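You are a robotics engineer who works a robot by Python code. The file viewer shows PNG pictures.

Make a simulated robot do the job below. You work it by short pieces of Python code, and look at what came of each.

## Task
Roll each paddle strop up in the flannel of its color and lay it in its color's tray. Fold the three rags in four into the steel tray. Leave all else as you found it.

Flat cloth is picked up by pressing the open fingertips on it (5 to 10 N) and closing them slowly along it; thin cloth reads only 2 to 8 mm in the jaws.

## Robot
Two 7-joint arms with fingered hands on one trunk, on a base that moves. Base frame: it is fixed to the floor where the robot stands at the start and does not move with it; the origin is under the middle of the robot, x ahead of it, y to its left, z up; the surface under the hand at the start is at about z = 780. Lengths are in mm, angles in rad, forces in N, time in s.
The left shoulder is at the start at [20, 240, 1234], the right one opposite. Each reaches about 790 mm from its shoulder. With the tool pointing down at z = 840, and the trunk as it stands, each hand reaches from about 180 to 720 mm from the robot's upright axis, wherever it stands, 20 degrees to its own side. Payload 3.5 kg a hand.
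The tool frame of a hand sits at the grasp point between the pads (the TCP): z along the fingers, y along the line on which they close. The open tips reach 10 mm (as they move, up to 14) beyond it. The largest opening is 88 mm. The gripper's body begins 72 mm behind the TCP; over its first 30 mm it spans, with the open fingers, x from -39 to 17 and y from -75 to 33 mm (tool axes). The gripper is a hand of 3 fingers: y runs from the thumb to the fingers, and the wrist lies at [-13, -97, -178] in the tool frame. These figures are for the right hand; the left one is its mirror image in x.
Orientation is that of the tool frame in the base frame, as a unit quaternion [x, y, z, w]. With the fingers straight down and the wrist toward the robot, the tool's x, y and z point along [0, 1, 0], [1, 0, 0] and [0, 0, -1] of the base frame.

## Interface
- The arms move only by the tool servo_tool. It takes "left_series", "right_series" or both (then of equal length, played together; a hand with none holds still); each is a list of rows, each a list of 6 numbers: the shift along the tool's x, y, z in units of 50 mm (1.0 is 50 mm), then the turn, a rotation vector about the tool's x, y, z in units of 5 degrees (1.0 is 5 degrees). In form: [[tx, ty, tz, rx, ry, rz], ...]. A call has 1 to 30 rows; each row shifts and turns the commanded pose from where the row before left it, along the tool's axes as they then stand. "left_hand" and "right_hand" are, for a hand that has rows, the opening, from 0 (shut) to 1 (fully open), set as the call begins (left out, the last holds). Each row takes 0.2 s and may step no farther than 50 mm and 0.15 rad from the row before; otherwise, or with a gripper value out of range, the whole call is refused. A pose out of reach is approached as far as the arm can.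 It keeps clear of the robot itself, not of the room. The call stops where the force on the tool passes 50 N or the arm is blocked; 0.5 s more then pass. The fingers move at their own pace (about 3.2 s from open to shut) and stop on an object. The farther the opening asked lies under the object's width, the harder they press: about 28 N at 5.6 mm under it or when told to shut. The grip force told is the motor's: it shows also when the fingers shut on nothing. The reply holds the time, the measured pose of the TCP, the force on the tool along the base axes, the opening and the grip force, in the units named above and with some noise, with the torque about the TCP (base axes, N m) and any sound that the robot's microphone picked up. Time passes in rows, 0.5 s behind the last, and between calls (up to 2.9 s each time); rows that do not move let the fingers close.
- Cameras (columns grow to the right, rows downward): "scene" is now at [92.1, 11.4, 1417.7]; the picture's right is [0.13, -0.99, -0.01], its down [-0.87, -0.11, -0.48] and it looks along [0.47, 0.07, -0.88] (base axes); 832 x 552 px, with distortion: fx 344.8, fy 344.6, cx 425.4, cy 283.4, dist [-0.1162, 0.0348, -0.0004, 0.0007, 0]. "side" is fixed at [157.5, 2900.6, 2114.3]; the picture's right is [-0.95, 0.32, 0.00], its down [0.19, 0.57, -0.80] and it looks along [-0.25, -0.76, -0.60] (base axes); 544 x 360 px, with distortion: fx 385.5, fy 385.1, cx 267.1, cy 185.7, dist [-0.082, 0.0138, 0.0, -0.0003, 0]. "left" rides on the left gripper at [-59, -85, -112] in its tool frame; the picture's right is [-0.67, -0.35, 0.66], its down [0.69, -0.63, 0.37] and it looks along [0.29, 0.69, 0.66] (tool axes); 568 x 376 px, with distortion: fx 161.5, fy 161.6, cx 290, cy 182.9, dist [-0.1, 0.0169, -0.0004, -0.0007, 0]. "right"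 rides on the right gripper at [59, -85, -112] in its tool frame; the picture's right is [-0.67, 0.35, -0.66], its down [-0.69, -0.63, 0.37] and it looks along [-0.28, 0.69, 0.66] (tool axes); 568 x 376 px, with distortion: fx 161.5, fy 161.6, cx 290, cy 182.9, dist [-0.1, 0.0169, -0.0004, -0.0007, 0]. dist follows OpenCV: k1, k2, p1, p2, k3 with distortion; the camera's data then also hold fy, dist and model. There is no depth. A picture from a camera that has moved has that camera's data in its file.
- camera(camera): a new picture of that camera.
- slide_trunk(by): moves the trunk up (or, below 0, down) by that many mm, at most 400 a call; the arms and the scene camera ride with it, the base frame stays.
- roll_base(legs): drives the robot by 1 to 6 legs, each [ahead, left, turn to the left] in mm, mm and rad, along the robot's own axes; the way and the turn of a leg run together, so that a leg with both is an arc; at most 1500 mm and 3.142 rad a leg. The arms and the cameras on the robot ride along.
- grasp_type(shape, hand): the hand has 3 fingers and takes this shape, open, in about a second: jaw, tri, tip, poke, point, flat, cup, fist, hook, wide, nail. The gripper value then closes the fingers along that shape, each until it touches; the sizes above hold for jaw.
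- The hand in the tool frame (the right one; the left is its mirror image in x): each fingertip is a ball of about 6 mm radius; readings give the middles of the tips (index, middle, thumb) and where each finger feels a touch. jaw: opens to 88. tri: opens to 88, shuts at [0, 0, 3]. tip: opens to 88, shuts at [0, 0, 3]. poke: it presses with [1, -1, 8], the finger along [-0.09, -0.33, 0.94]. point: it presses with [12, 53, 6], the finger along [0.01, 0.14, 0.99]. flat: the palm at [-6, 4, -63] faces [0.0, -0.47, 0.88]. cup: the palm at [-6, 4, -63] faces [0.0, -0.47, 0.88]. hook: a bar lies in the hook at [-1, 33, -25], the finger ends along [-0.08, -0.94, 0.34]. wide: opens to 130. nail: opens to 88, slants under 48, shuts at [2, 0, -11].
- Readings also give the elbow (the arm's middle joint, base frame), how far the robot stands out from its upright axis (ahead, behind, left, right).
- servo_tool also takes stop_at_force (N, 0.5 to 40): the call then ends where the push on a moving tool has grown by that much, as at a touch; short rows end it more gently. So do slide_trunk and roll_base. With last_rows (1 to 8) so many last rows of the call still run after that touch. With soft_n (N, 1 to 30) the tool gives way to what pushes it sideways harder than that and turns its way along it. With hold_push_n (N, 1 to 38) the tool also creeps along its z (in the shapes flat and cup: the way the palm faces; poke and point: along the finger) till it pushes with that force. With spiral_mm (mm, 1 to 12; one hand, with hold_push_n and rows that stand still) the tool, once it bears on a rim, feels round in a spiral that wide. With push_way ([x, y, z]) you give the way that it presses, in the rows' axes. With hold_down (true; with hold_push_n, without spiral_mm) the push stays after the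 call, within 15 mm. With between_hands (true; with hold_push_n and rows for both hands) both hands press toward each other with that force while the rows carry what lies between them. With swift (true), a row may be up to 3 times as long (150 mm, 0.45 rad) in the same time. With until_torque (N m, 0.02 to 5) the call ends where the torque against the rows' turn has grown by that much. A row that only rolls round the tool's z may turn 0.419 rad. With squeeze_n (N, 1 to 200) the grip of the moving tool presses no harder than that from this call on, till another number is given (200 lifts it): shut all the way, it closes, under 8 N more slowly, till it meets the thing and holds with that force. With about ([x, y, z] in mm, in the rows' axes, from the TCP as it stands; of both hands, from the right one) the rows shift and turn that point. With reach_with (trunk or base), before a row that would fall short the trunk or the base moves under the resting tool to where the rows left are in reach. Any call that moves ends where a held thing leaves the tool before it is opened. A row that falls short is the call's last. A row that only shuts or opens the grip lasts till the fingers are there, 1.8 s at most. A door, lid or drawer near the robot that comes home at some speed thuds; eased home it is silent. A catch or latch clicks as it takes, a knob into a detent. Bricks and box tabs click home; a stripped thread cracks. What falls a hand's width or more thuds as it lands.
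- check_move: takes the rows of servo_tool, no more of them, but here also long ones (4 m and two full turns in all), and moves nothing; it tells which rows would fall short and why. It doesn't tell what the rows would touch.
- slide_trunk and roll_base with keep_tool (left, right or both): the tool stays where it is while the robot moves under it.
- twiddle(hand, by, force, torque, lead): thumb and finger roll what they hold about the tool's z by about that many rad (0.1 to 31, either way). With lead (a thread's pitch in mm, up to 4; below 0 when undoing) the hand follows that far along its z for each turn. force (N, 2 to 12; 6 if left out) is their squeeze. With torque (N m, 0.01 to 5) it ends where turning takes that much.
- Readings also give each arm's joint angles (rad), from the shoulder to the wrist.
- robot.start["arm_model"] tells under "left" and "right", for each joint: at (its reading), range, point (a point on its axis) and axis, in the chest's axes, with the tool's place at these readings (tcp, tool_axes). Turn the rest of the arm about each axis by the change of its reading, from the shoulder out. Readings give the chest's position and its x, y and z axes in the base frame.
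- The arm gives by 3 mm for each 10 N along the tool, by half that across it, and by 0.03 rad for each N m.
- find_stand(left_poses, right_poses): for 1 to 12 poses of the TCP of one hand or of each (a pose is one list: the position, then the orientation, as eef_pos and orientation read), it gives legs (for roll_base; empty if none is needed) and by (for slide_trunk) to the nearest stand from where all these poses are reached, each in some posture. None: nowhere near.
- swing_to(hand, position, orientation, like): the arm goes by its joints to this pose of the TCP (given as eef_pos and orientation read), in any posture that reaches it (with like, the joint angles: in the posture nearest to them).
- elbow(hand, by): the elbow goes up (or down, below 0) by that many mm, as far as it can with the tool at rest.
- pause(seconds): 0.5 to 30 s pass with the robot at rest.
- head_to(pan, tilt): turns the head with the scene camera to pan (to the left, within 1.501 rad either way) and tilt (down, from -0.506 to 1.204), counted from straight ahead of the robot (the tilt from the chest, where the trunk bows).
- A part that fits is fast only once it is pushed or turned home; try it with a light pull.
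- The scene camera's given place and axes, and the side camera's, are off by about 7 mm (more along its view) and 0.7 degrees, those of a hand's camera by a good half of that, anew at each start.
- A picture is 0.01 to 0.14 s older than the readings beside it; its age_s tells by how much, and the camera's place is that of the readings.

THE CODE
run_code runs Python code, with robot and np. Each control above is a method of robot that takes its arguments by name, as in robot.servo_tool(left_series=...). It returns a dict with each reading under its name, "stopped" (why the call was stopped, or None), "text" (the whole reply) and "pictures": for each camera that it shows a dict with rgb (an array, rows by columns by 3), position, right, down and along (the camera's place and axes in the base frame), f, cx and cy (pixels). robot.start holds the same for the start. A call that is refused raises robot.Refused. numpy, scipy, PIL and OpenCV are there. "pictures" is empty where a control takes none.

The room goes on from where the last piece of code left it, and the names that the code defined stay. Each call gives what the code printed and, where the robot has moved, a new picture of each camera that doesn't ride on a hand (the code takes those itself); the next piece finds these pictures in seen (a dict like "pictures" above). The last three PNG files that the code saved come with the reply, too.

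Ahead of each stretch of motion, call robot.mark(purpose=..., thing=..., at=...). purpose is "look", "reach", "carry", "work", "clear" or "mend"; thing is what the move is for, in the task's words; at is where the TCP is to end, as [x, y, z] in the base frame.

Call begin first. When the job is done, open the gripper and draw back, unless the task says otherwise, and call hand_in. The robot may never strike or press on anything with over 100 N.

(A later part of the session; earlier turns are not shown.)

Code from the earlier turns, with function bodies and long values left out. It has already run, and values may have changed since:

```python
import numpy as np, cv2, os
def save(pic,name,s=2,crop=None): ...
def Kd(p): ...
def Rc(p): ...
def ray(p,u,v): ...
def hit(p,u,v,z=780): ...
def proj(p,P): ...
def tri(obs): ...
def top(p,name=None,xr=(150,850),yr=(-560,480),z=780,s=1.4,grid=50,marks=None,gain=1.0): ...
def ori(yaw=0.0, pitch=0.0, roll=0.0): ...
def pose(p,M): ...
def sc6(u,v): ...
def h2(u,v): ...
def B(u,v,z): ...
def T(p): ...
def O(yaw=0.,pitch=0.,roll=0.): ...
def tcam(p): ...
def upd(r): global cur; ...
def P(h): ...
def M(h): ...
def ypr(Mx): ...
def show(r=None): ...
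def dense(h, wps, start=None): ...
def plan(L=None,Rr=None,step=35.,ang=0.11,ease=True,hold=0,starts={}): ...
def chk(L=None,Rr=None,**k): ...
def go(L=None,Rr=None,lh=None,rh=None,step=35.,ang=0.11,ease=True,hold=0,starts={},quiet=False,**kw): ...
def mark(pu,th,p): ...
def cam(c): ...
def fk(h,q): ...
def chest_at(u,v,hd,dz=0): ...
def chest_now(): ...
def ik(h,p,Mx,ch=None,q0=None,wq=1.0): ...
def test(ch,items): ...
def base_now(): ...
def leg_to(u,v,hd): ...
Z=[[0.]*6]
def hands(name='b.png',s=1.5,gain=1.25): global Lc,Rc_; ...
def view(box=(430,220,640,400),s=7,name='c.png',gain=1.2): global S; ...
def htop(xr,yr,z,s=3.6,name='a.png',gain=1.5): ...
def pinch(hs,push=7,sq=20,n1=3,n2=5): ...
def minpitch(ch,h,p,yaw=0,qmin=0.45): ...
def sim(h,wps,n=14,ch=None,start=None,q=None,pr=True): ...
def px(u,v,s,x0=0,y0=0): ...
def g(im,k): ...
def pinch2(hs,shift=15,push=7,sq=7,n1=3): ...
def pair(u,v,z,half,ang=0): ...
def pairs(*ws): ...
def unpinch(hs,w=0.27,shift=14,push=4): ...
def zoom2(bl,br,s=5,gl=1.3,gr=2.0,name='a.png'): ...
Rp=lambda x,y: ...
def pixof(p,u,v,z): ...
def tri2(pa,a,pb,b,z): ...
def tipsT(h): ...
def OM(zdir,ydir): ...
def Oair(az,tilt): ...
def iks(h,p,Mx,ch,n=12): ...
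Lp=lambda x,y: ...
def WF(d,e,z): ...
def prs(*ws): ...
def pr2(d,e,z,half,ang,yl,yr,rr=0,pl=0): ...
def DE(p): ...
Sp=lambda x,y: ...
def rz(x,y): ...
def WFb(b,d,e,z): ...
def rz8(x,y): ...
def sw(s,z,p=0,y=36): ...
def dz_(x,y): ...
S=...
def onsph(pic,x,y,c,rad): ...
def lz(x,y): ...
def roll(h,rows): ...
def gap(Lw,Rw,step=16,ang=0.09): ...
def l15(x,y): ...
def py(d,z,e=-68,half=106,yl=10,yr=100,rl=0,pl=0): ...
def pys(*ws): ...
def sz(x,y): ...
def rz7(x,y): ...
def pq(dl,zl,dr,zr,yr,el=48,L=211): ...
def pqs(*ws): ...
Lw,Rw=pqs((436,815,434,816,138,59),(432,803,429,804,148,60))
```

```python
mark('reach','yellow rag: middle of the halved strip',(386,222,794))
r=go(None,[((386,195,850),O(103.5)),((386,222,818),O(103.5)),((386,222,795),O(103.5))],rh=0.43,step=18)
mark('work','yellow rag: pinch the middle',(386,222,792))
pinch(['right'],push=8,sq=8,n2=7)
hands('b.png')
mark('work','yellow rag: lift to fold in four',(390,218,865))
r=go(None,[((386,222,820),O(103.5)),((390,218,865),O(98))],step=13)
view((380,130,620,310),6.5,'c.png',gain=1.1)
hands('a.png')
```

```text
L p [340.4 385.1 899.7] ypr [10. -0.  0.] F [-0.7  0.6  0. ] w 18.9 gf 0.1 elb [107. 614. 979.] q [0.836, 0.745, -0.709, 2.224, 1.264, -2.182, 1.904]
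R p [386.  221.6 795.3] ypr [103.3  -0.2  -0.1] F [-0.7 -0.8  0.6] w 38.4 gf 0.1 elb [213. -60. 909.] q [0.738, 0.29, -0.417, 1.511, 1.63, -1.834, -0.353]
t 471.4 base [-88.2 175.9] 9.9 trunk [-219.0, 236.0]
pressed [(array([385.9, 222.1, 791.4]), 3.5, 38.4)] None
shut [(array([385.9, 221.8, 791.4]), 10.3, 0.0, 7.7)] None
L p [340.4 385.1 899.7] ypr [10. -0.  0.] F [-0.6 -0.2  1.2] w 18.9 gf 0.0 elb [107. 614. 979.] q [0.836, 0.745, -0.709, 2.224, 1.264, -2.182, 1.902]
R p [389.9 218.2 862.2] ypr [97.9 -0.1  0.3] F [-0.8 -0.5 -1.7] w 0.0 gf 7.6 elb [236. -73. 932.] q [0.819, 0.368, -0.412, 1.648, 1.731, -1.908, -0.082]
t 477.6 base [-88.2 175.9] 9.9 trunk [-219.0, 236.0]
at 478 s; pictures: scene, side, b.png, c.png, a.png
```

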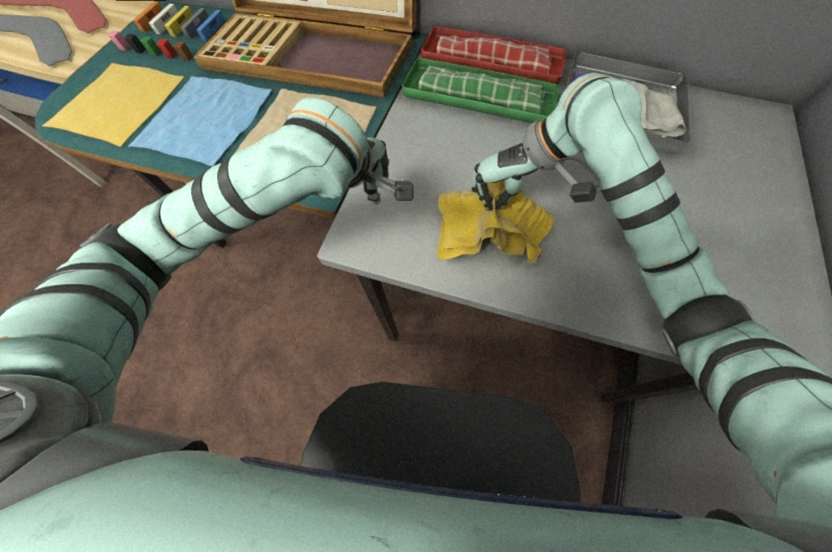

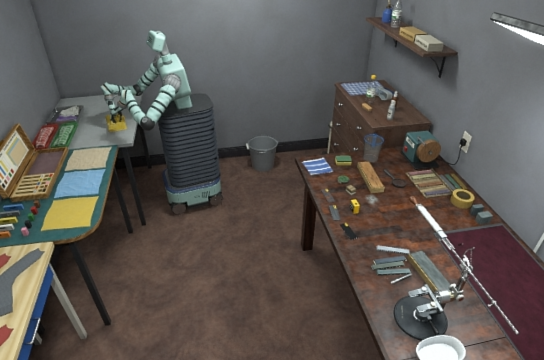

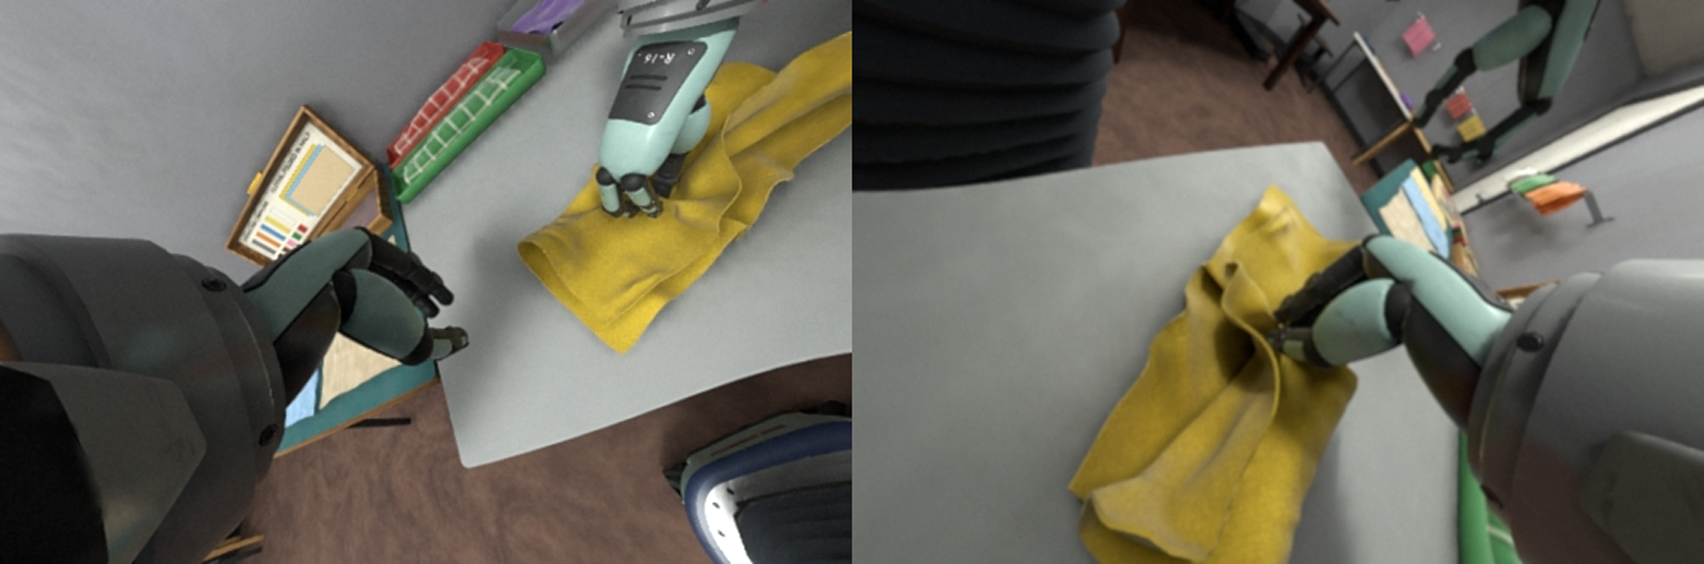

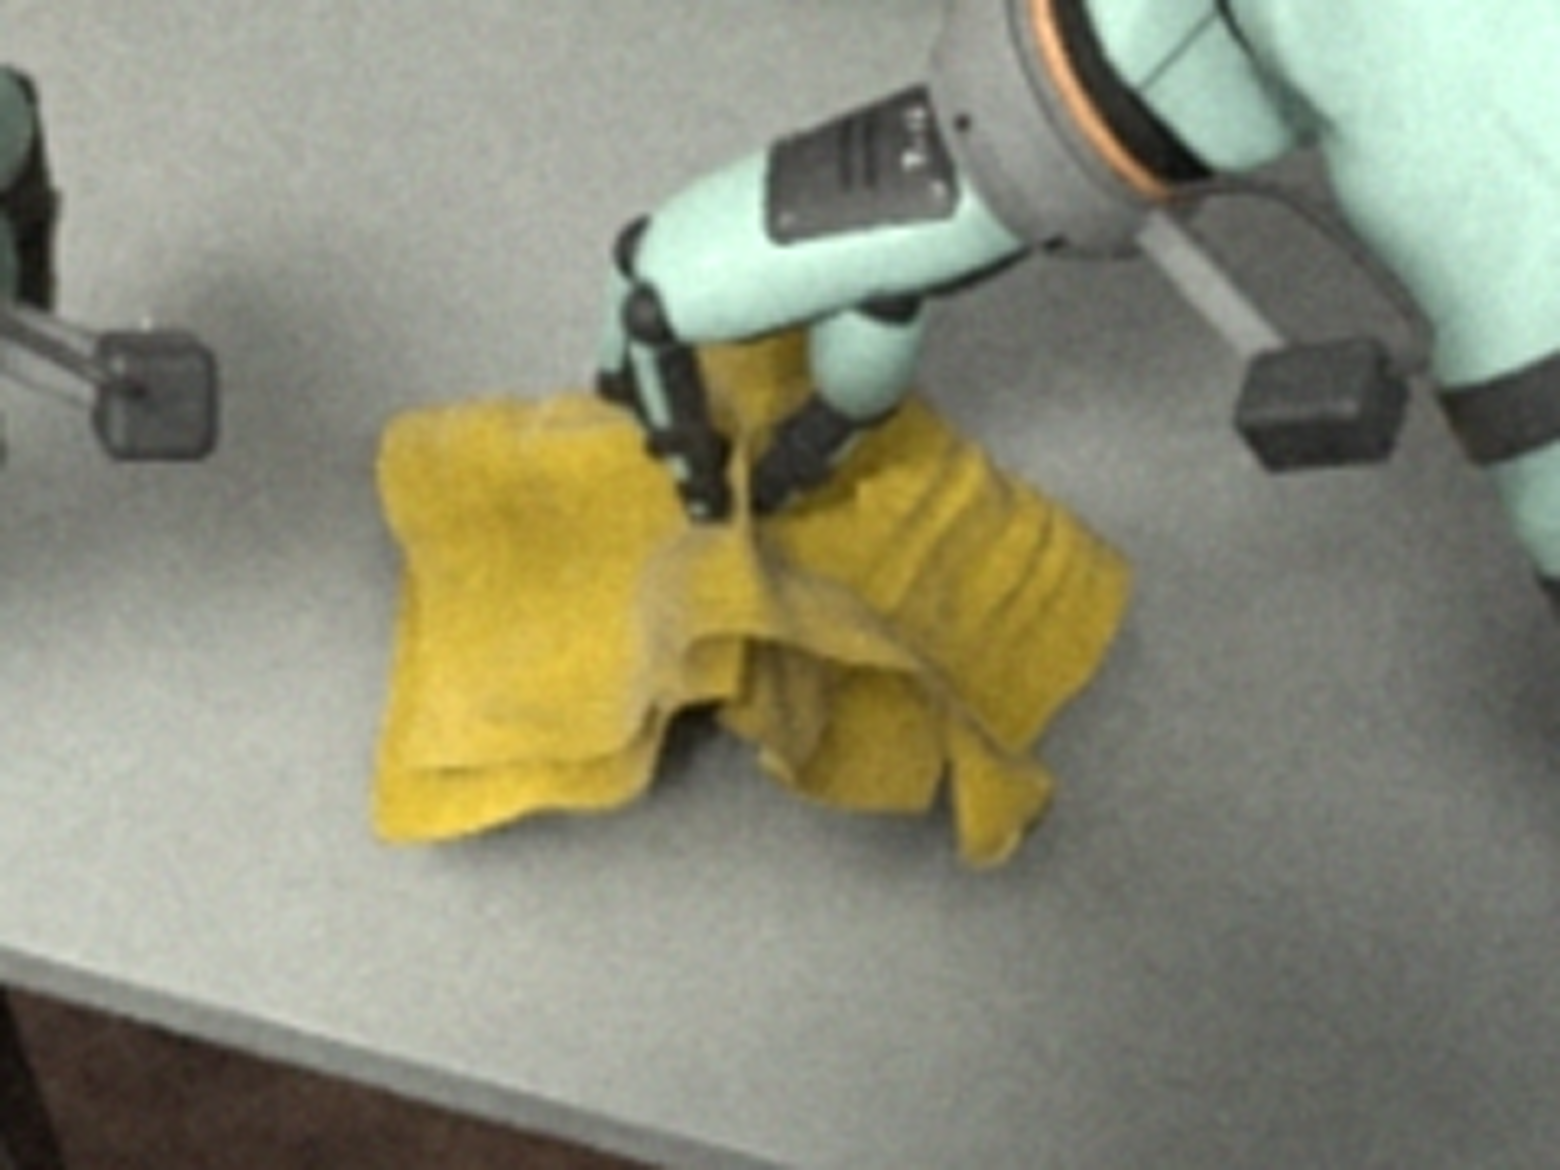

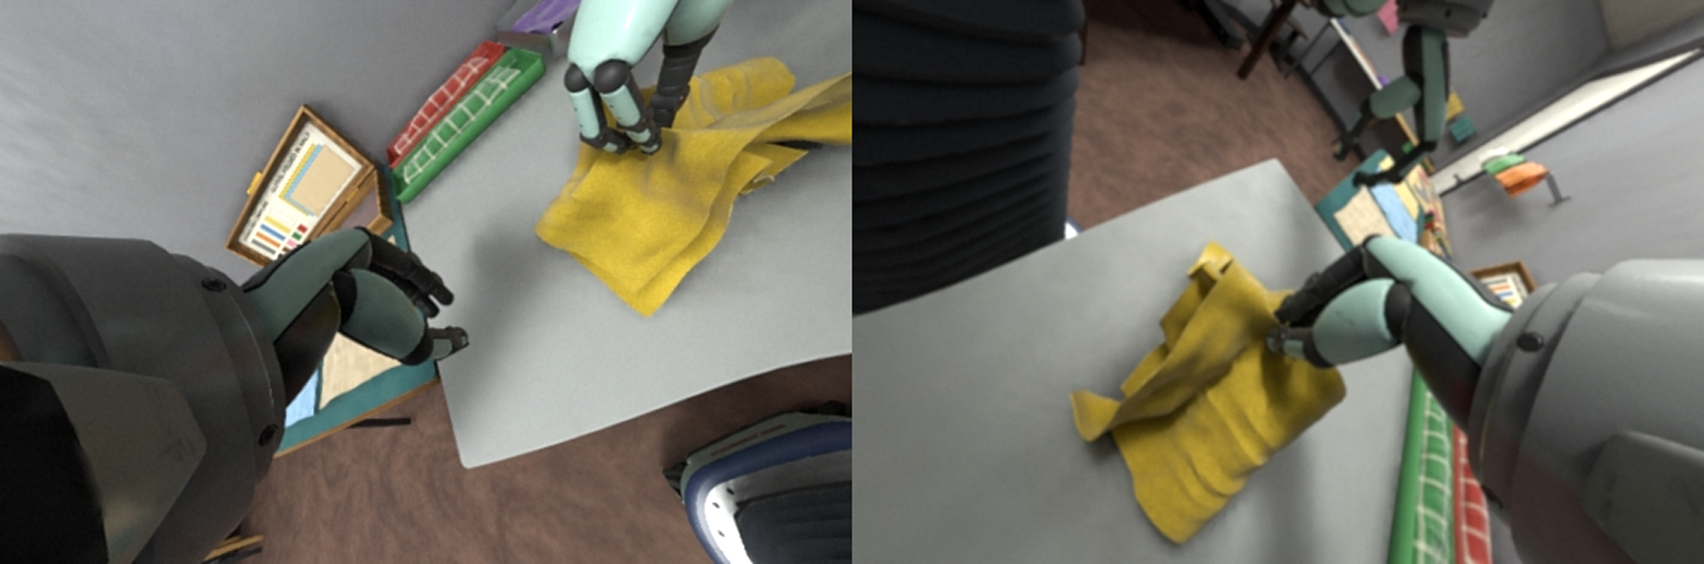

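```python
mark('carry','yellow rag: to the steel tray',(590,40,955))
Rw=[((405,205,920),O(88)),((480,135,952),O(48)),((590,40,955),O(3,4))]
r=go(None,Rw,step=24,ang=0.13)
view((530,80,790,260),6,'c.png',gain=1.1)
hands('b.png')
sd=cam('side'); save(sd['rgb'],'a.png',12,(55,65,130,135))
```

```text
L p [340.6 384.7 899.9] ypr [10. -0.  0.] F [-0.4 -0.3  0.9] w 18.9 gf 0.1 elb [107. 614. 979.] q [0.836, 0.745, -0.709, 2.225, 1.265, -2.182, 1.904]
R p [590.4  38.7 955.1] ypr [2.9 4.  0.4] F [-1.1 -0.9  0.1] w 0.0 gf 7.8 elb [ 270. -126.  993.] q [0.955, 0.607, -0.243, 1.534, 1.018, -1.84, 1.122]
t 480.9 base [-88.2 175.9] 9.9 trunk [-219.0, 236.0]
at 482 s; pictures: scene, side, c.png, b.png, a.png
```

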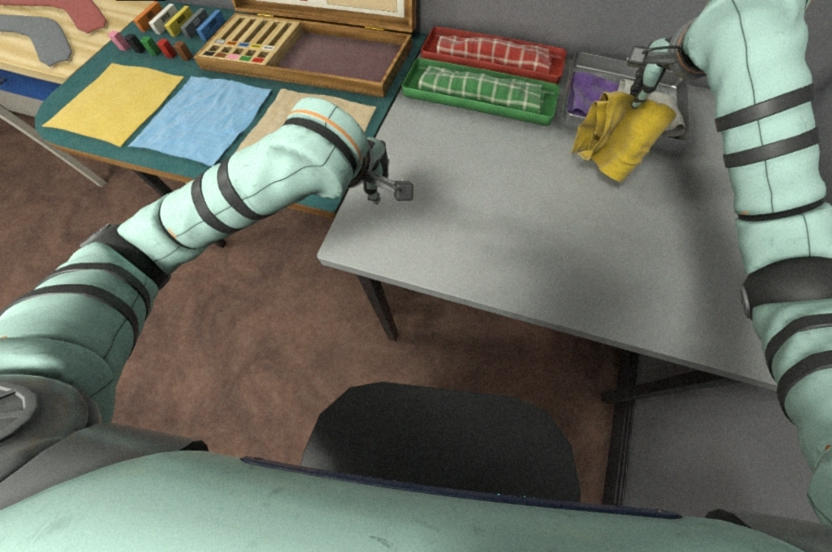

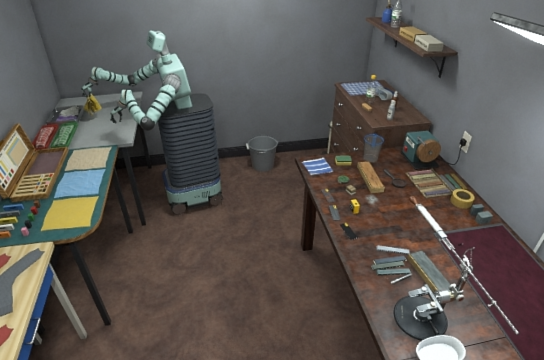

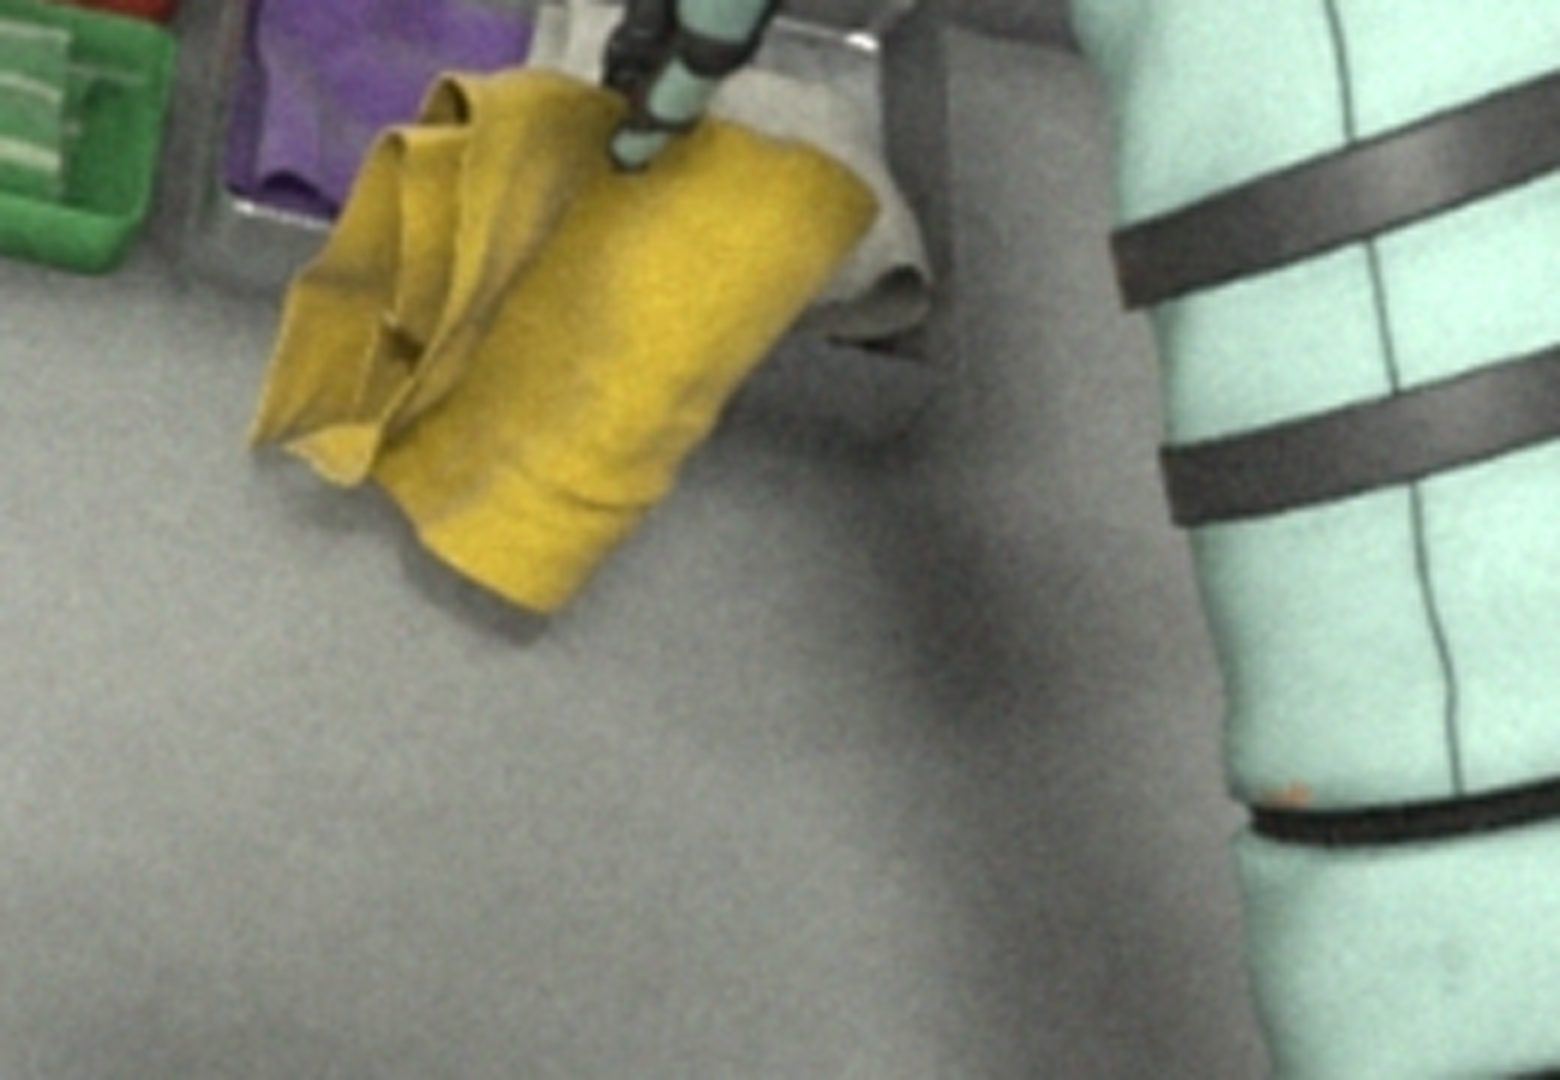

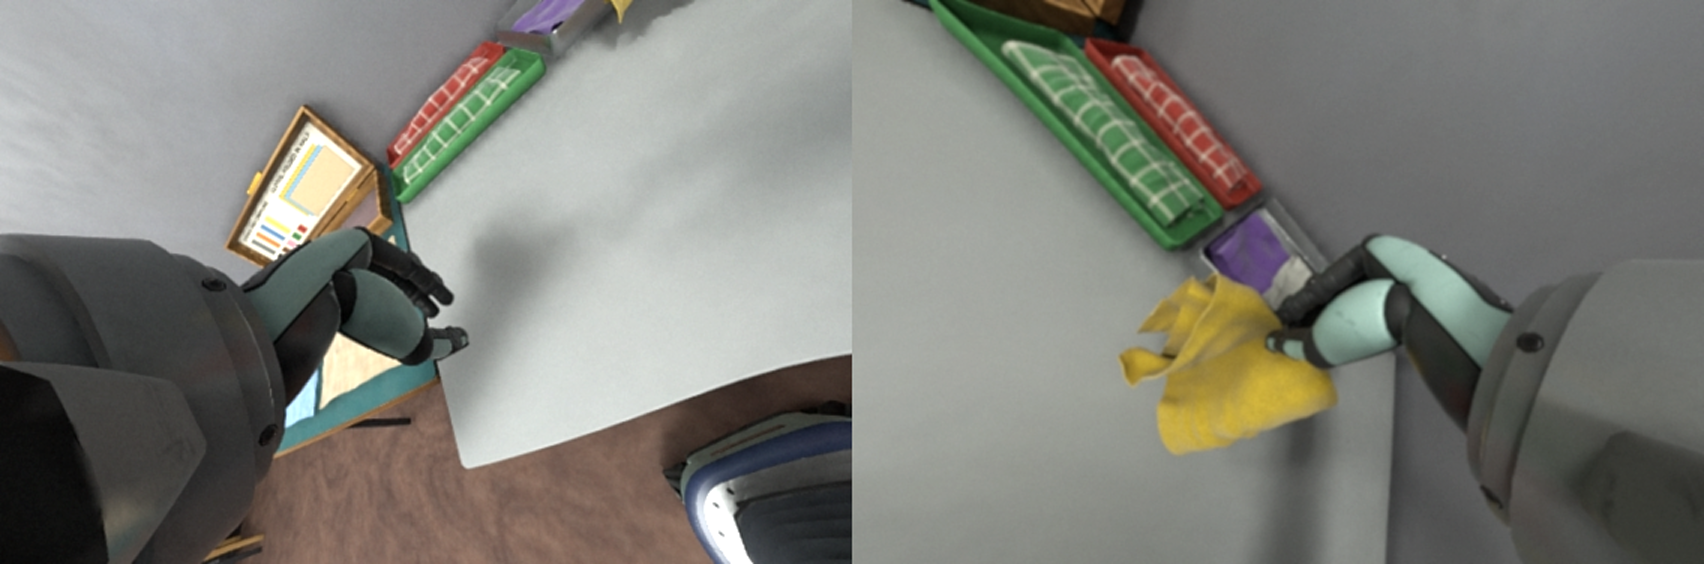

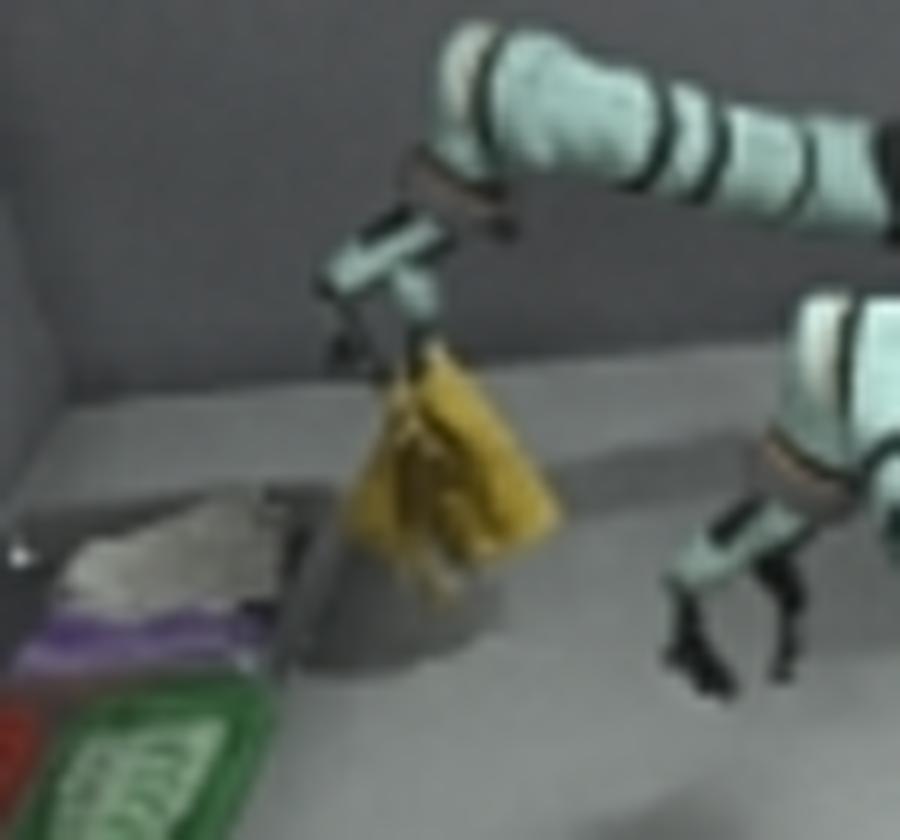

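```python
r=upd(robot.roll_base(legs=[leg_to(31,178,24)],keep_tool='right')); show(r)
bu,bv,bh=base_now()
v=33
Rw=[((630,v,915),O(0,0)),((700,v,903),O(0,0)),((752,v,884),O(0,3)),((792,v,860),O(0,7))]
print(chk(None,Rw+[((817,v,843),O(0,10)),((842,v,824),O(0,13))]))
view((600,100,832,270),6.5,'c.png')
hands('a.png')
```

```text
L p [395.7 484.9 900.4] ypr [24.2 -0.   0. ] F [-0.2 -0.4  0.9] w 18.9 gf 0.0 elb [114. 651. 979.] q [0.838, 0.745, -0.707, 2.224, 1.267, -2.182, 1.904]
R p [590.5  38.7 955.2] ypr [3.2 4.  0.3] F [-0.4 -1.1 -0.2] w 0.0 gf 7.6 elb [ 361. -175.  951.] q [0.393, 0.843, 0.106, 2.276, 1.372, -2.3, 1.613]
t 484.9 base [ 29.8 177.6] 24.2 trunk [-218.0, 236.0]
every row is in reach
right fingertips at the last pose, as now bent (base frame): [[842.0, -73.0, 822.0], [841.0, -87.0, 822.0], [830.0, -77.0, 819.0]]
at 486 s; pictures: scene, side, c.png, a.png
```

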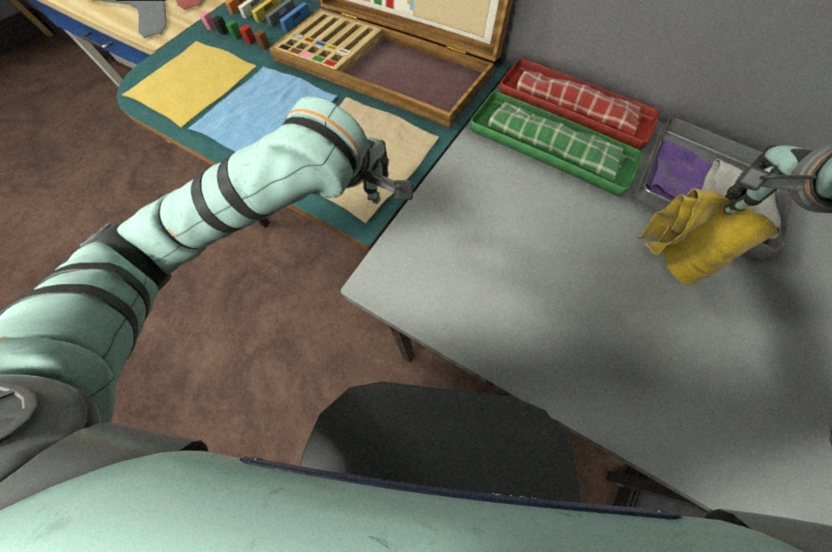

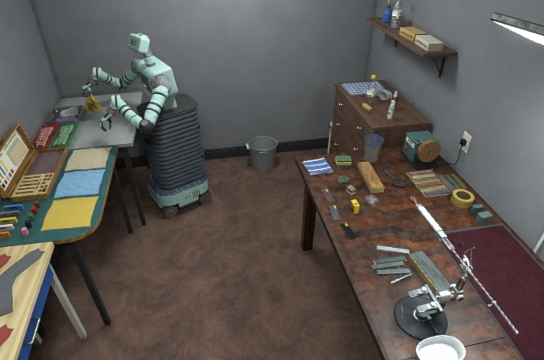

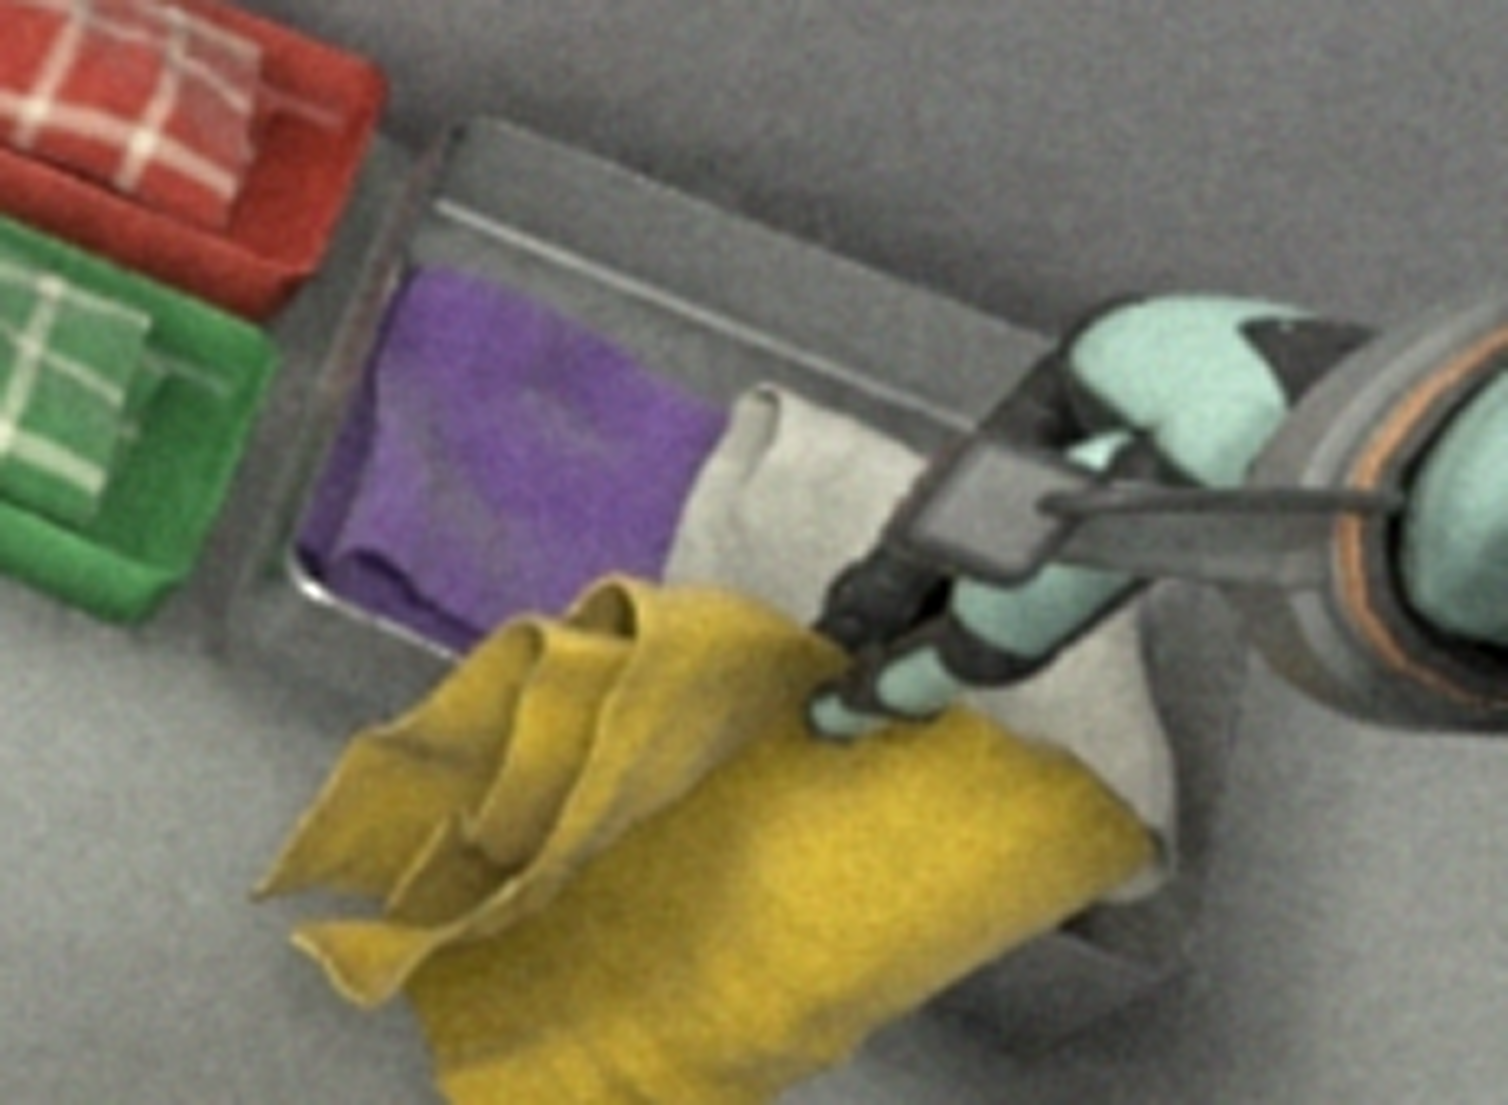

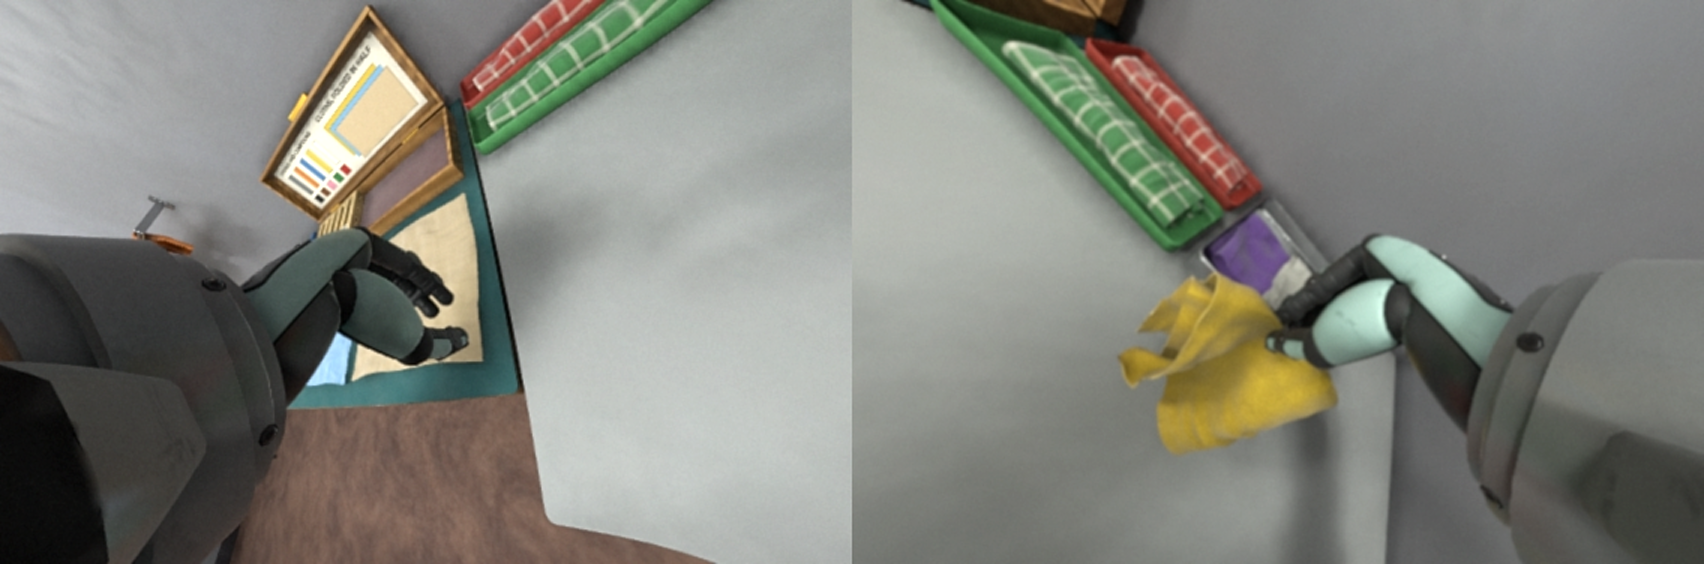

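```python
def sz(x,y): return (S,600+x/6.5,100+y/6.5)
for n,a,b in [('c1',sz(250,897),rz(1139,332)),('c2',sz(293,937),rz(1119,355)),('topL',sz(612,578),rz(1215,275)),('topR',sz(1155,850),rz(1337,397))]:
    t=tri([a,b]);print(n,t[0]-P('right'),t[1])
```

```text
c1 [ -14.1   56.1 -123.7] [2.981455058759894, 2.981455058759854]
c2 [-46.3  53.6 -92.3] [2.0460680673040463, 2.046068067304051]
topL [-12.9  50.1   6.8] [3.3504939480810285, 3.350493948081101]
topR [-12.6 -63.7   1.7] [1.3882532580750484, 1.388253258075137]
at 486 s; pictures: none, as the robot has not moved
```

```python
v=35
Rw=[((630,v,918),O(0,0)),((700,v,905),O(0,0)),((752,v,885),O(0,3)),((792,v,862),O(0,7))]
mark('carry','yellow rag: into the steel tray',(842,v,824))
r=go(None,Rw,step=18)
view((600,100,832,270),6.5,'c.png')
hands('a.png')
```

```text
L p [396.3 485.3 899.9] ypr [24.2 -0.   0. ] F [-1.  -0.1  0.7] w 18.9 gf 0.2 elb [114. 651. 979.] q [0.838, 0.745, -0.707, 2.224, 1.267, -2.183, 1.904]
R p [792.2  36.  862.3] ypr [0.2 6.7 0. ] F [-2.3 -0.9  0.8] w 0.0 gf 8.0 elb [ 421. -104.  970.] q [0.71, 0.754, -0.103, 1.33, 0.782, -1.41, 0.956]
t 489.5 base [ 29.7 177.6] 24.2 trunk [-218.0, 236.0]
at 490 s; pictures: scene, side, c.png, a.png
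```

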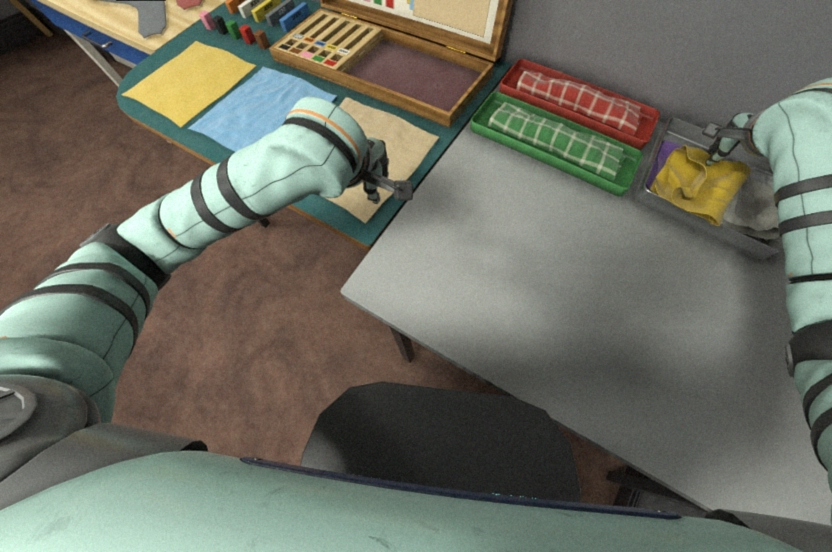

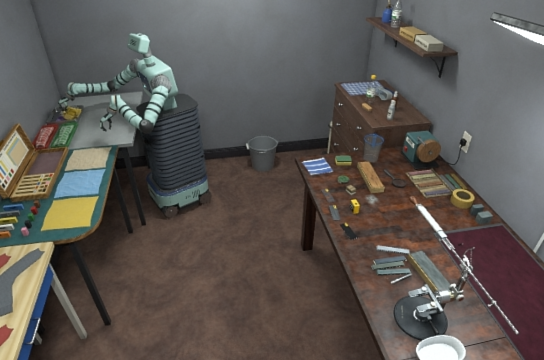

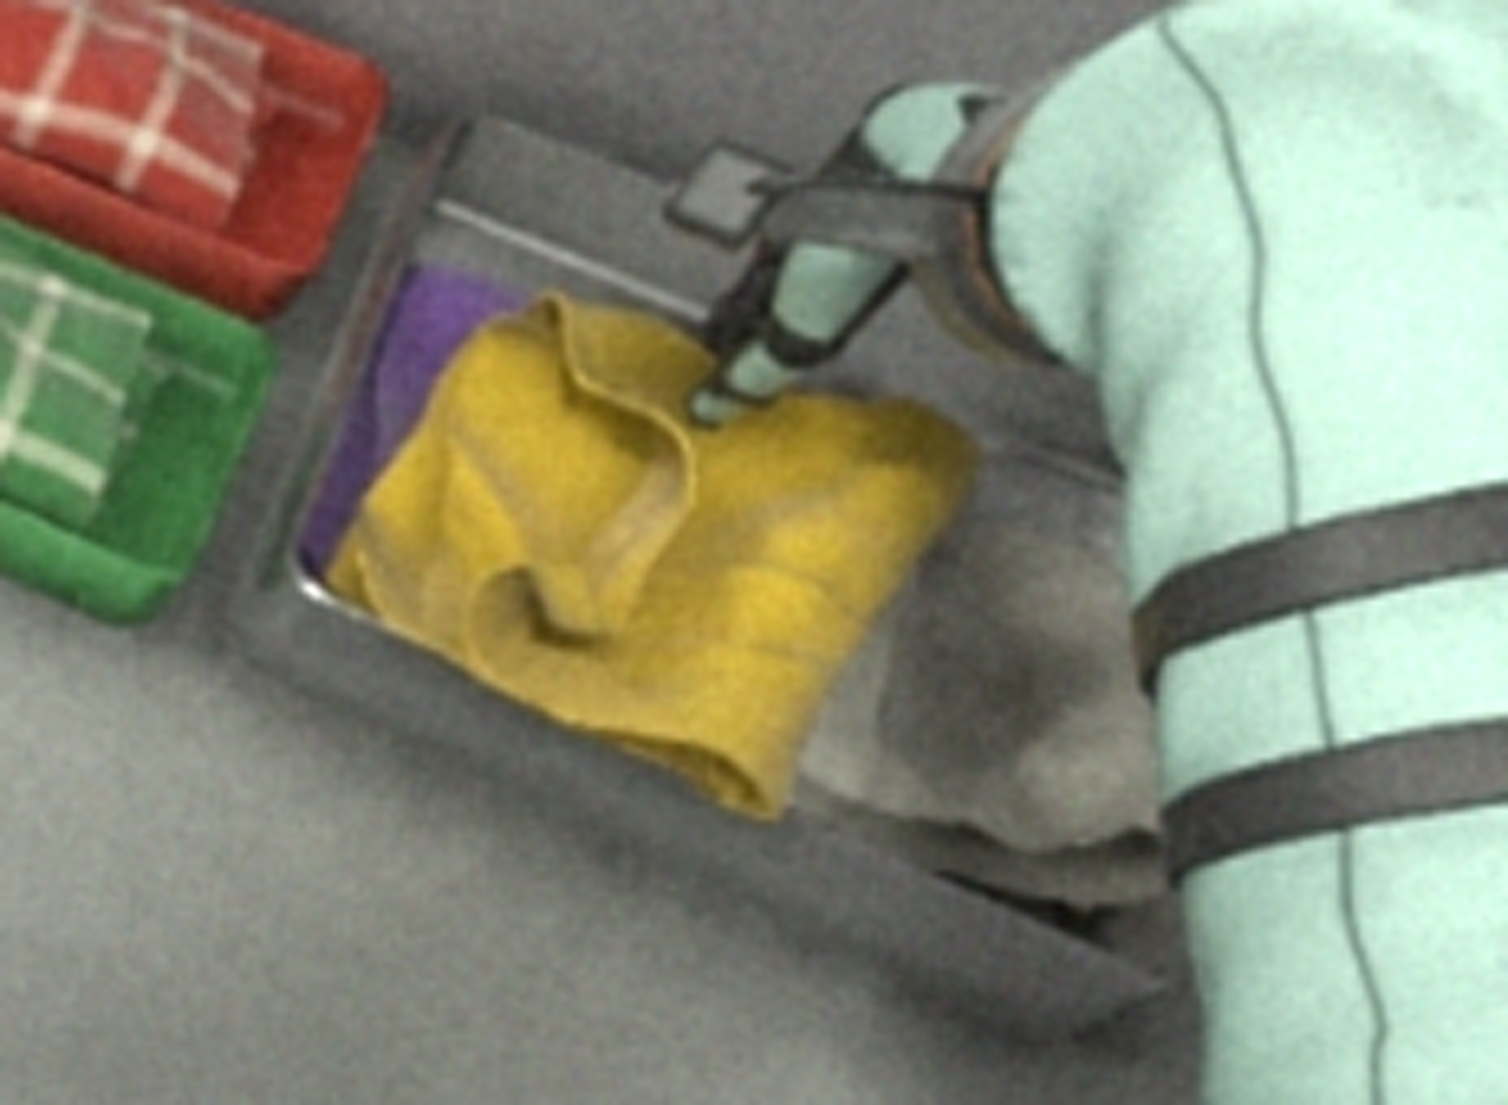

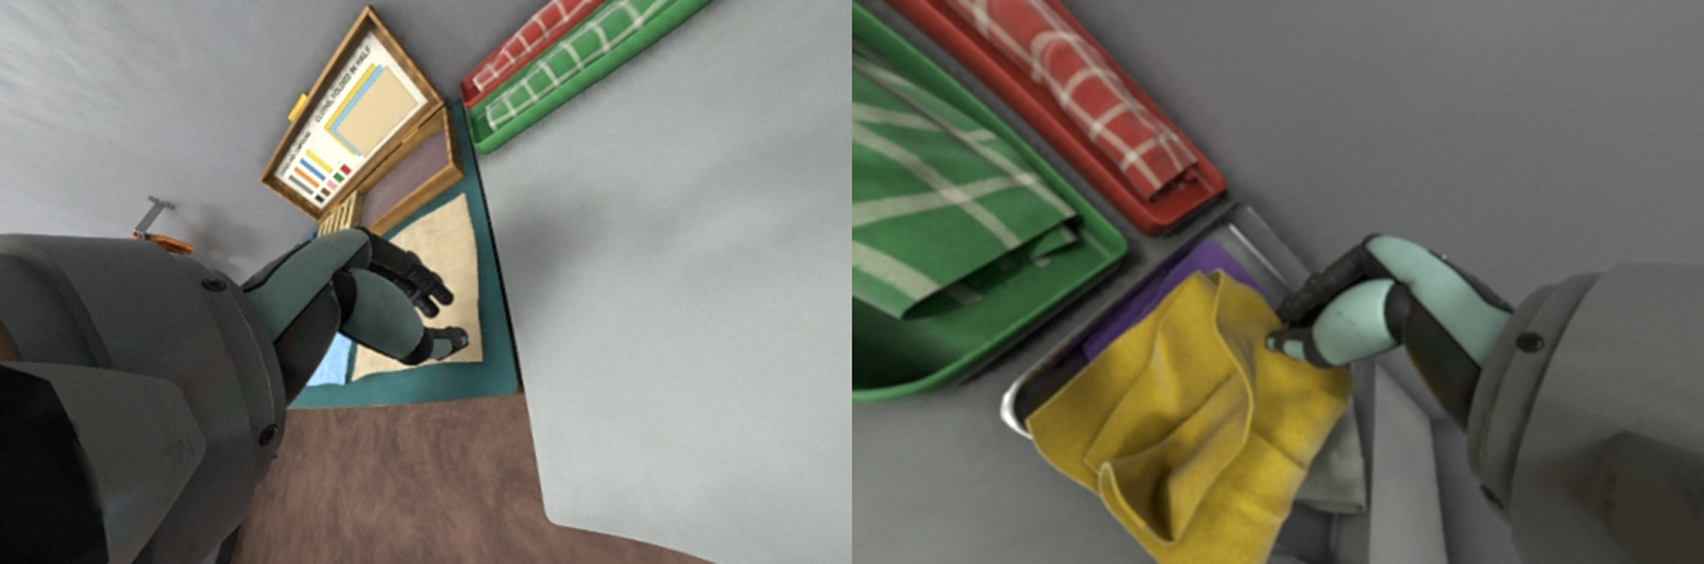

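```python
r=go(None,[((817,v,844),O(0,10)),((843,v,826),O(0,13))],step=10,stop_at_force=8)
view((600,100,832,270),6.5,'c.png')
hands('a.png')
```

```text
L p [396.3 485.2 900. ] ypr [24.2 -0.   0. ] F [-1.  -0.2  0.7] w 18.9 gf 0.1 elb [114. 651. 979.] q [0.838, 0.745, -0.707, 2.225, 1.267, -2.183, 1.906]
R p [843.8  35.5 826.1] ypr [-0.3 13.  -0.1] F [-3.8 -2.8  0.9] w 0.0 gf 7.7 elb [436. -76. 979.] q [0.81, 0.707, -0.187, 1.005, 0.579, -1.016, 0.838]
t 492.6 base [ 29.7 177.6] 24.2 trunk [-218.0, 236.0]
at 493 s; pictures: scene, side, c.png, a.png
```

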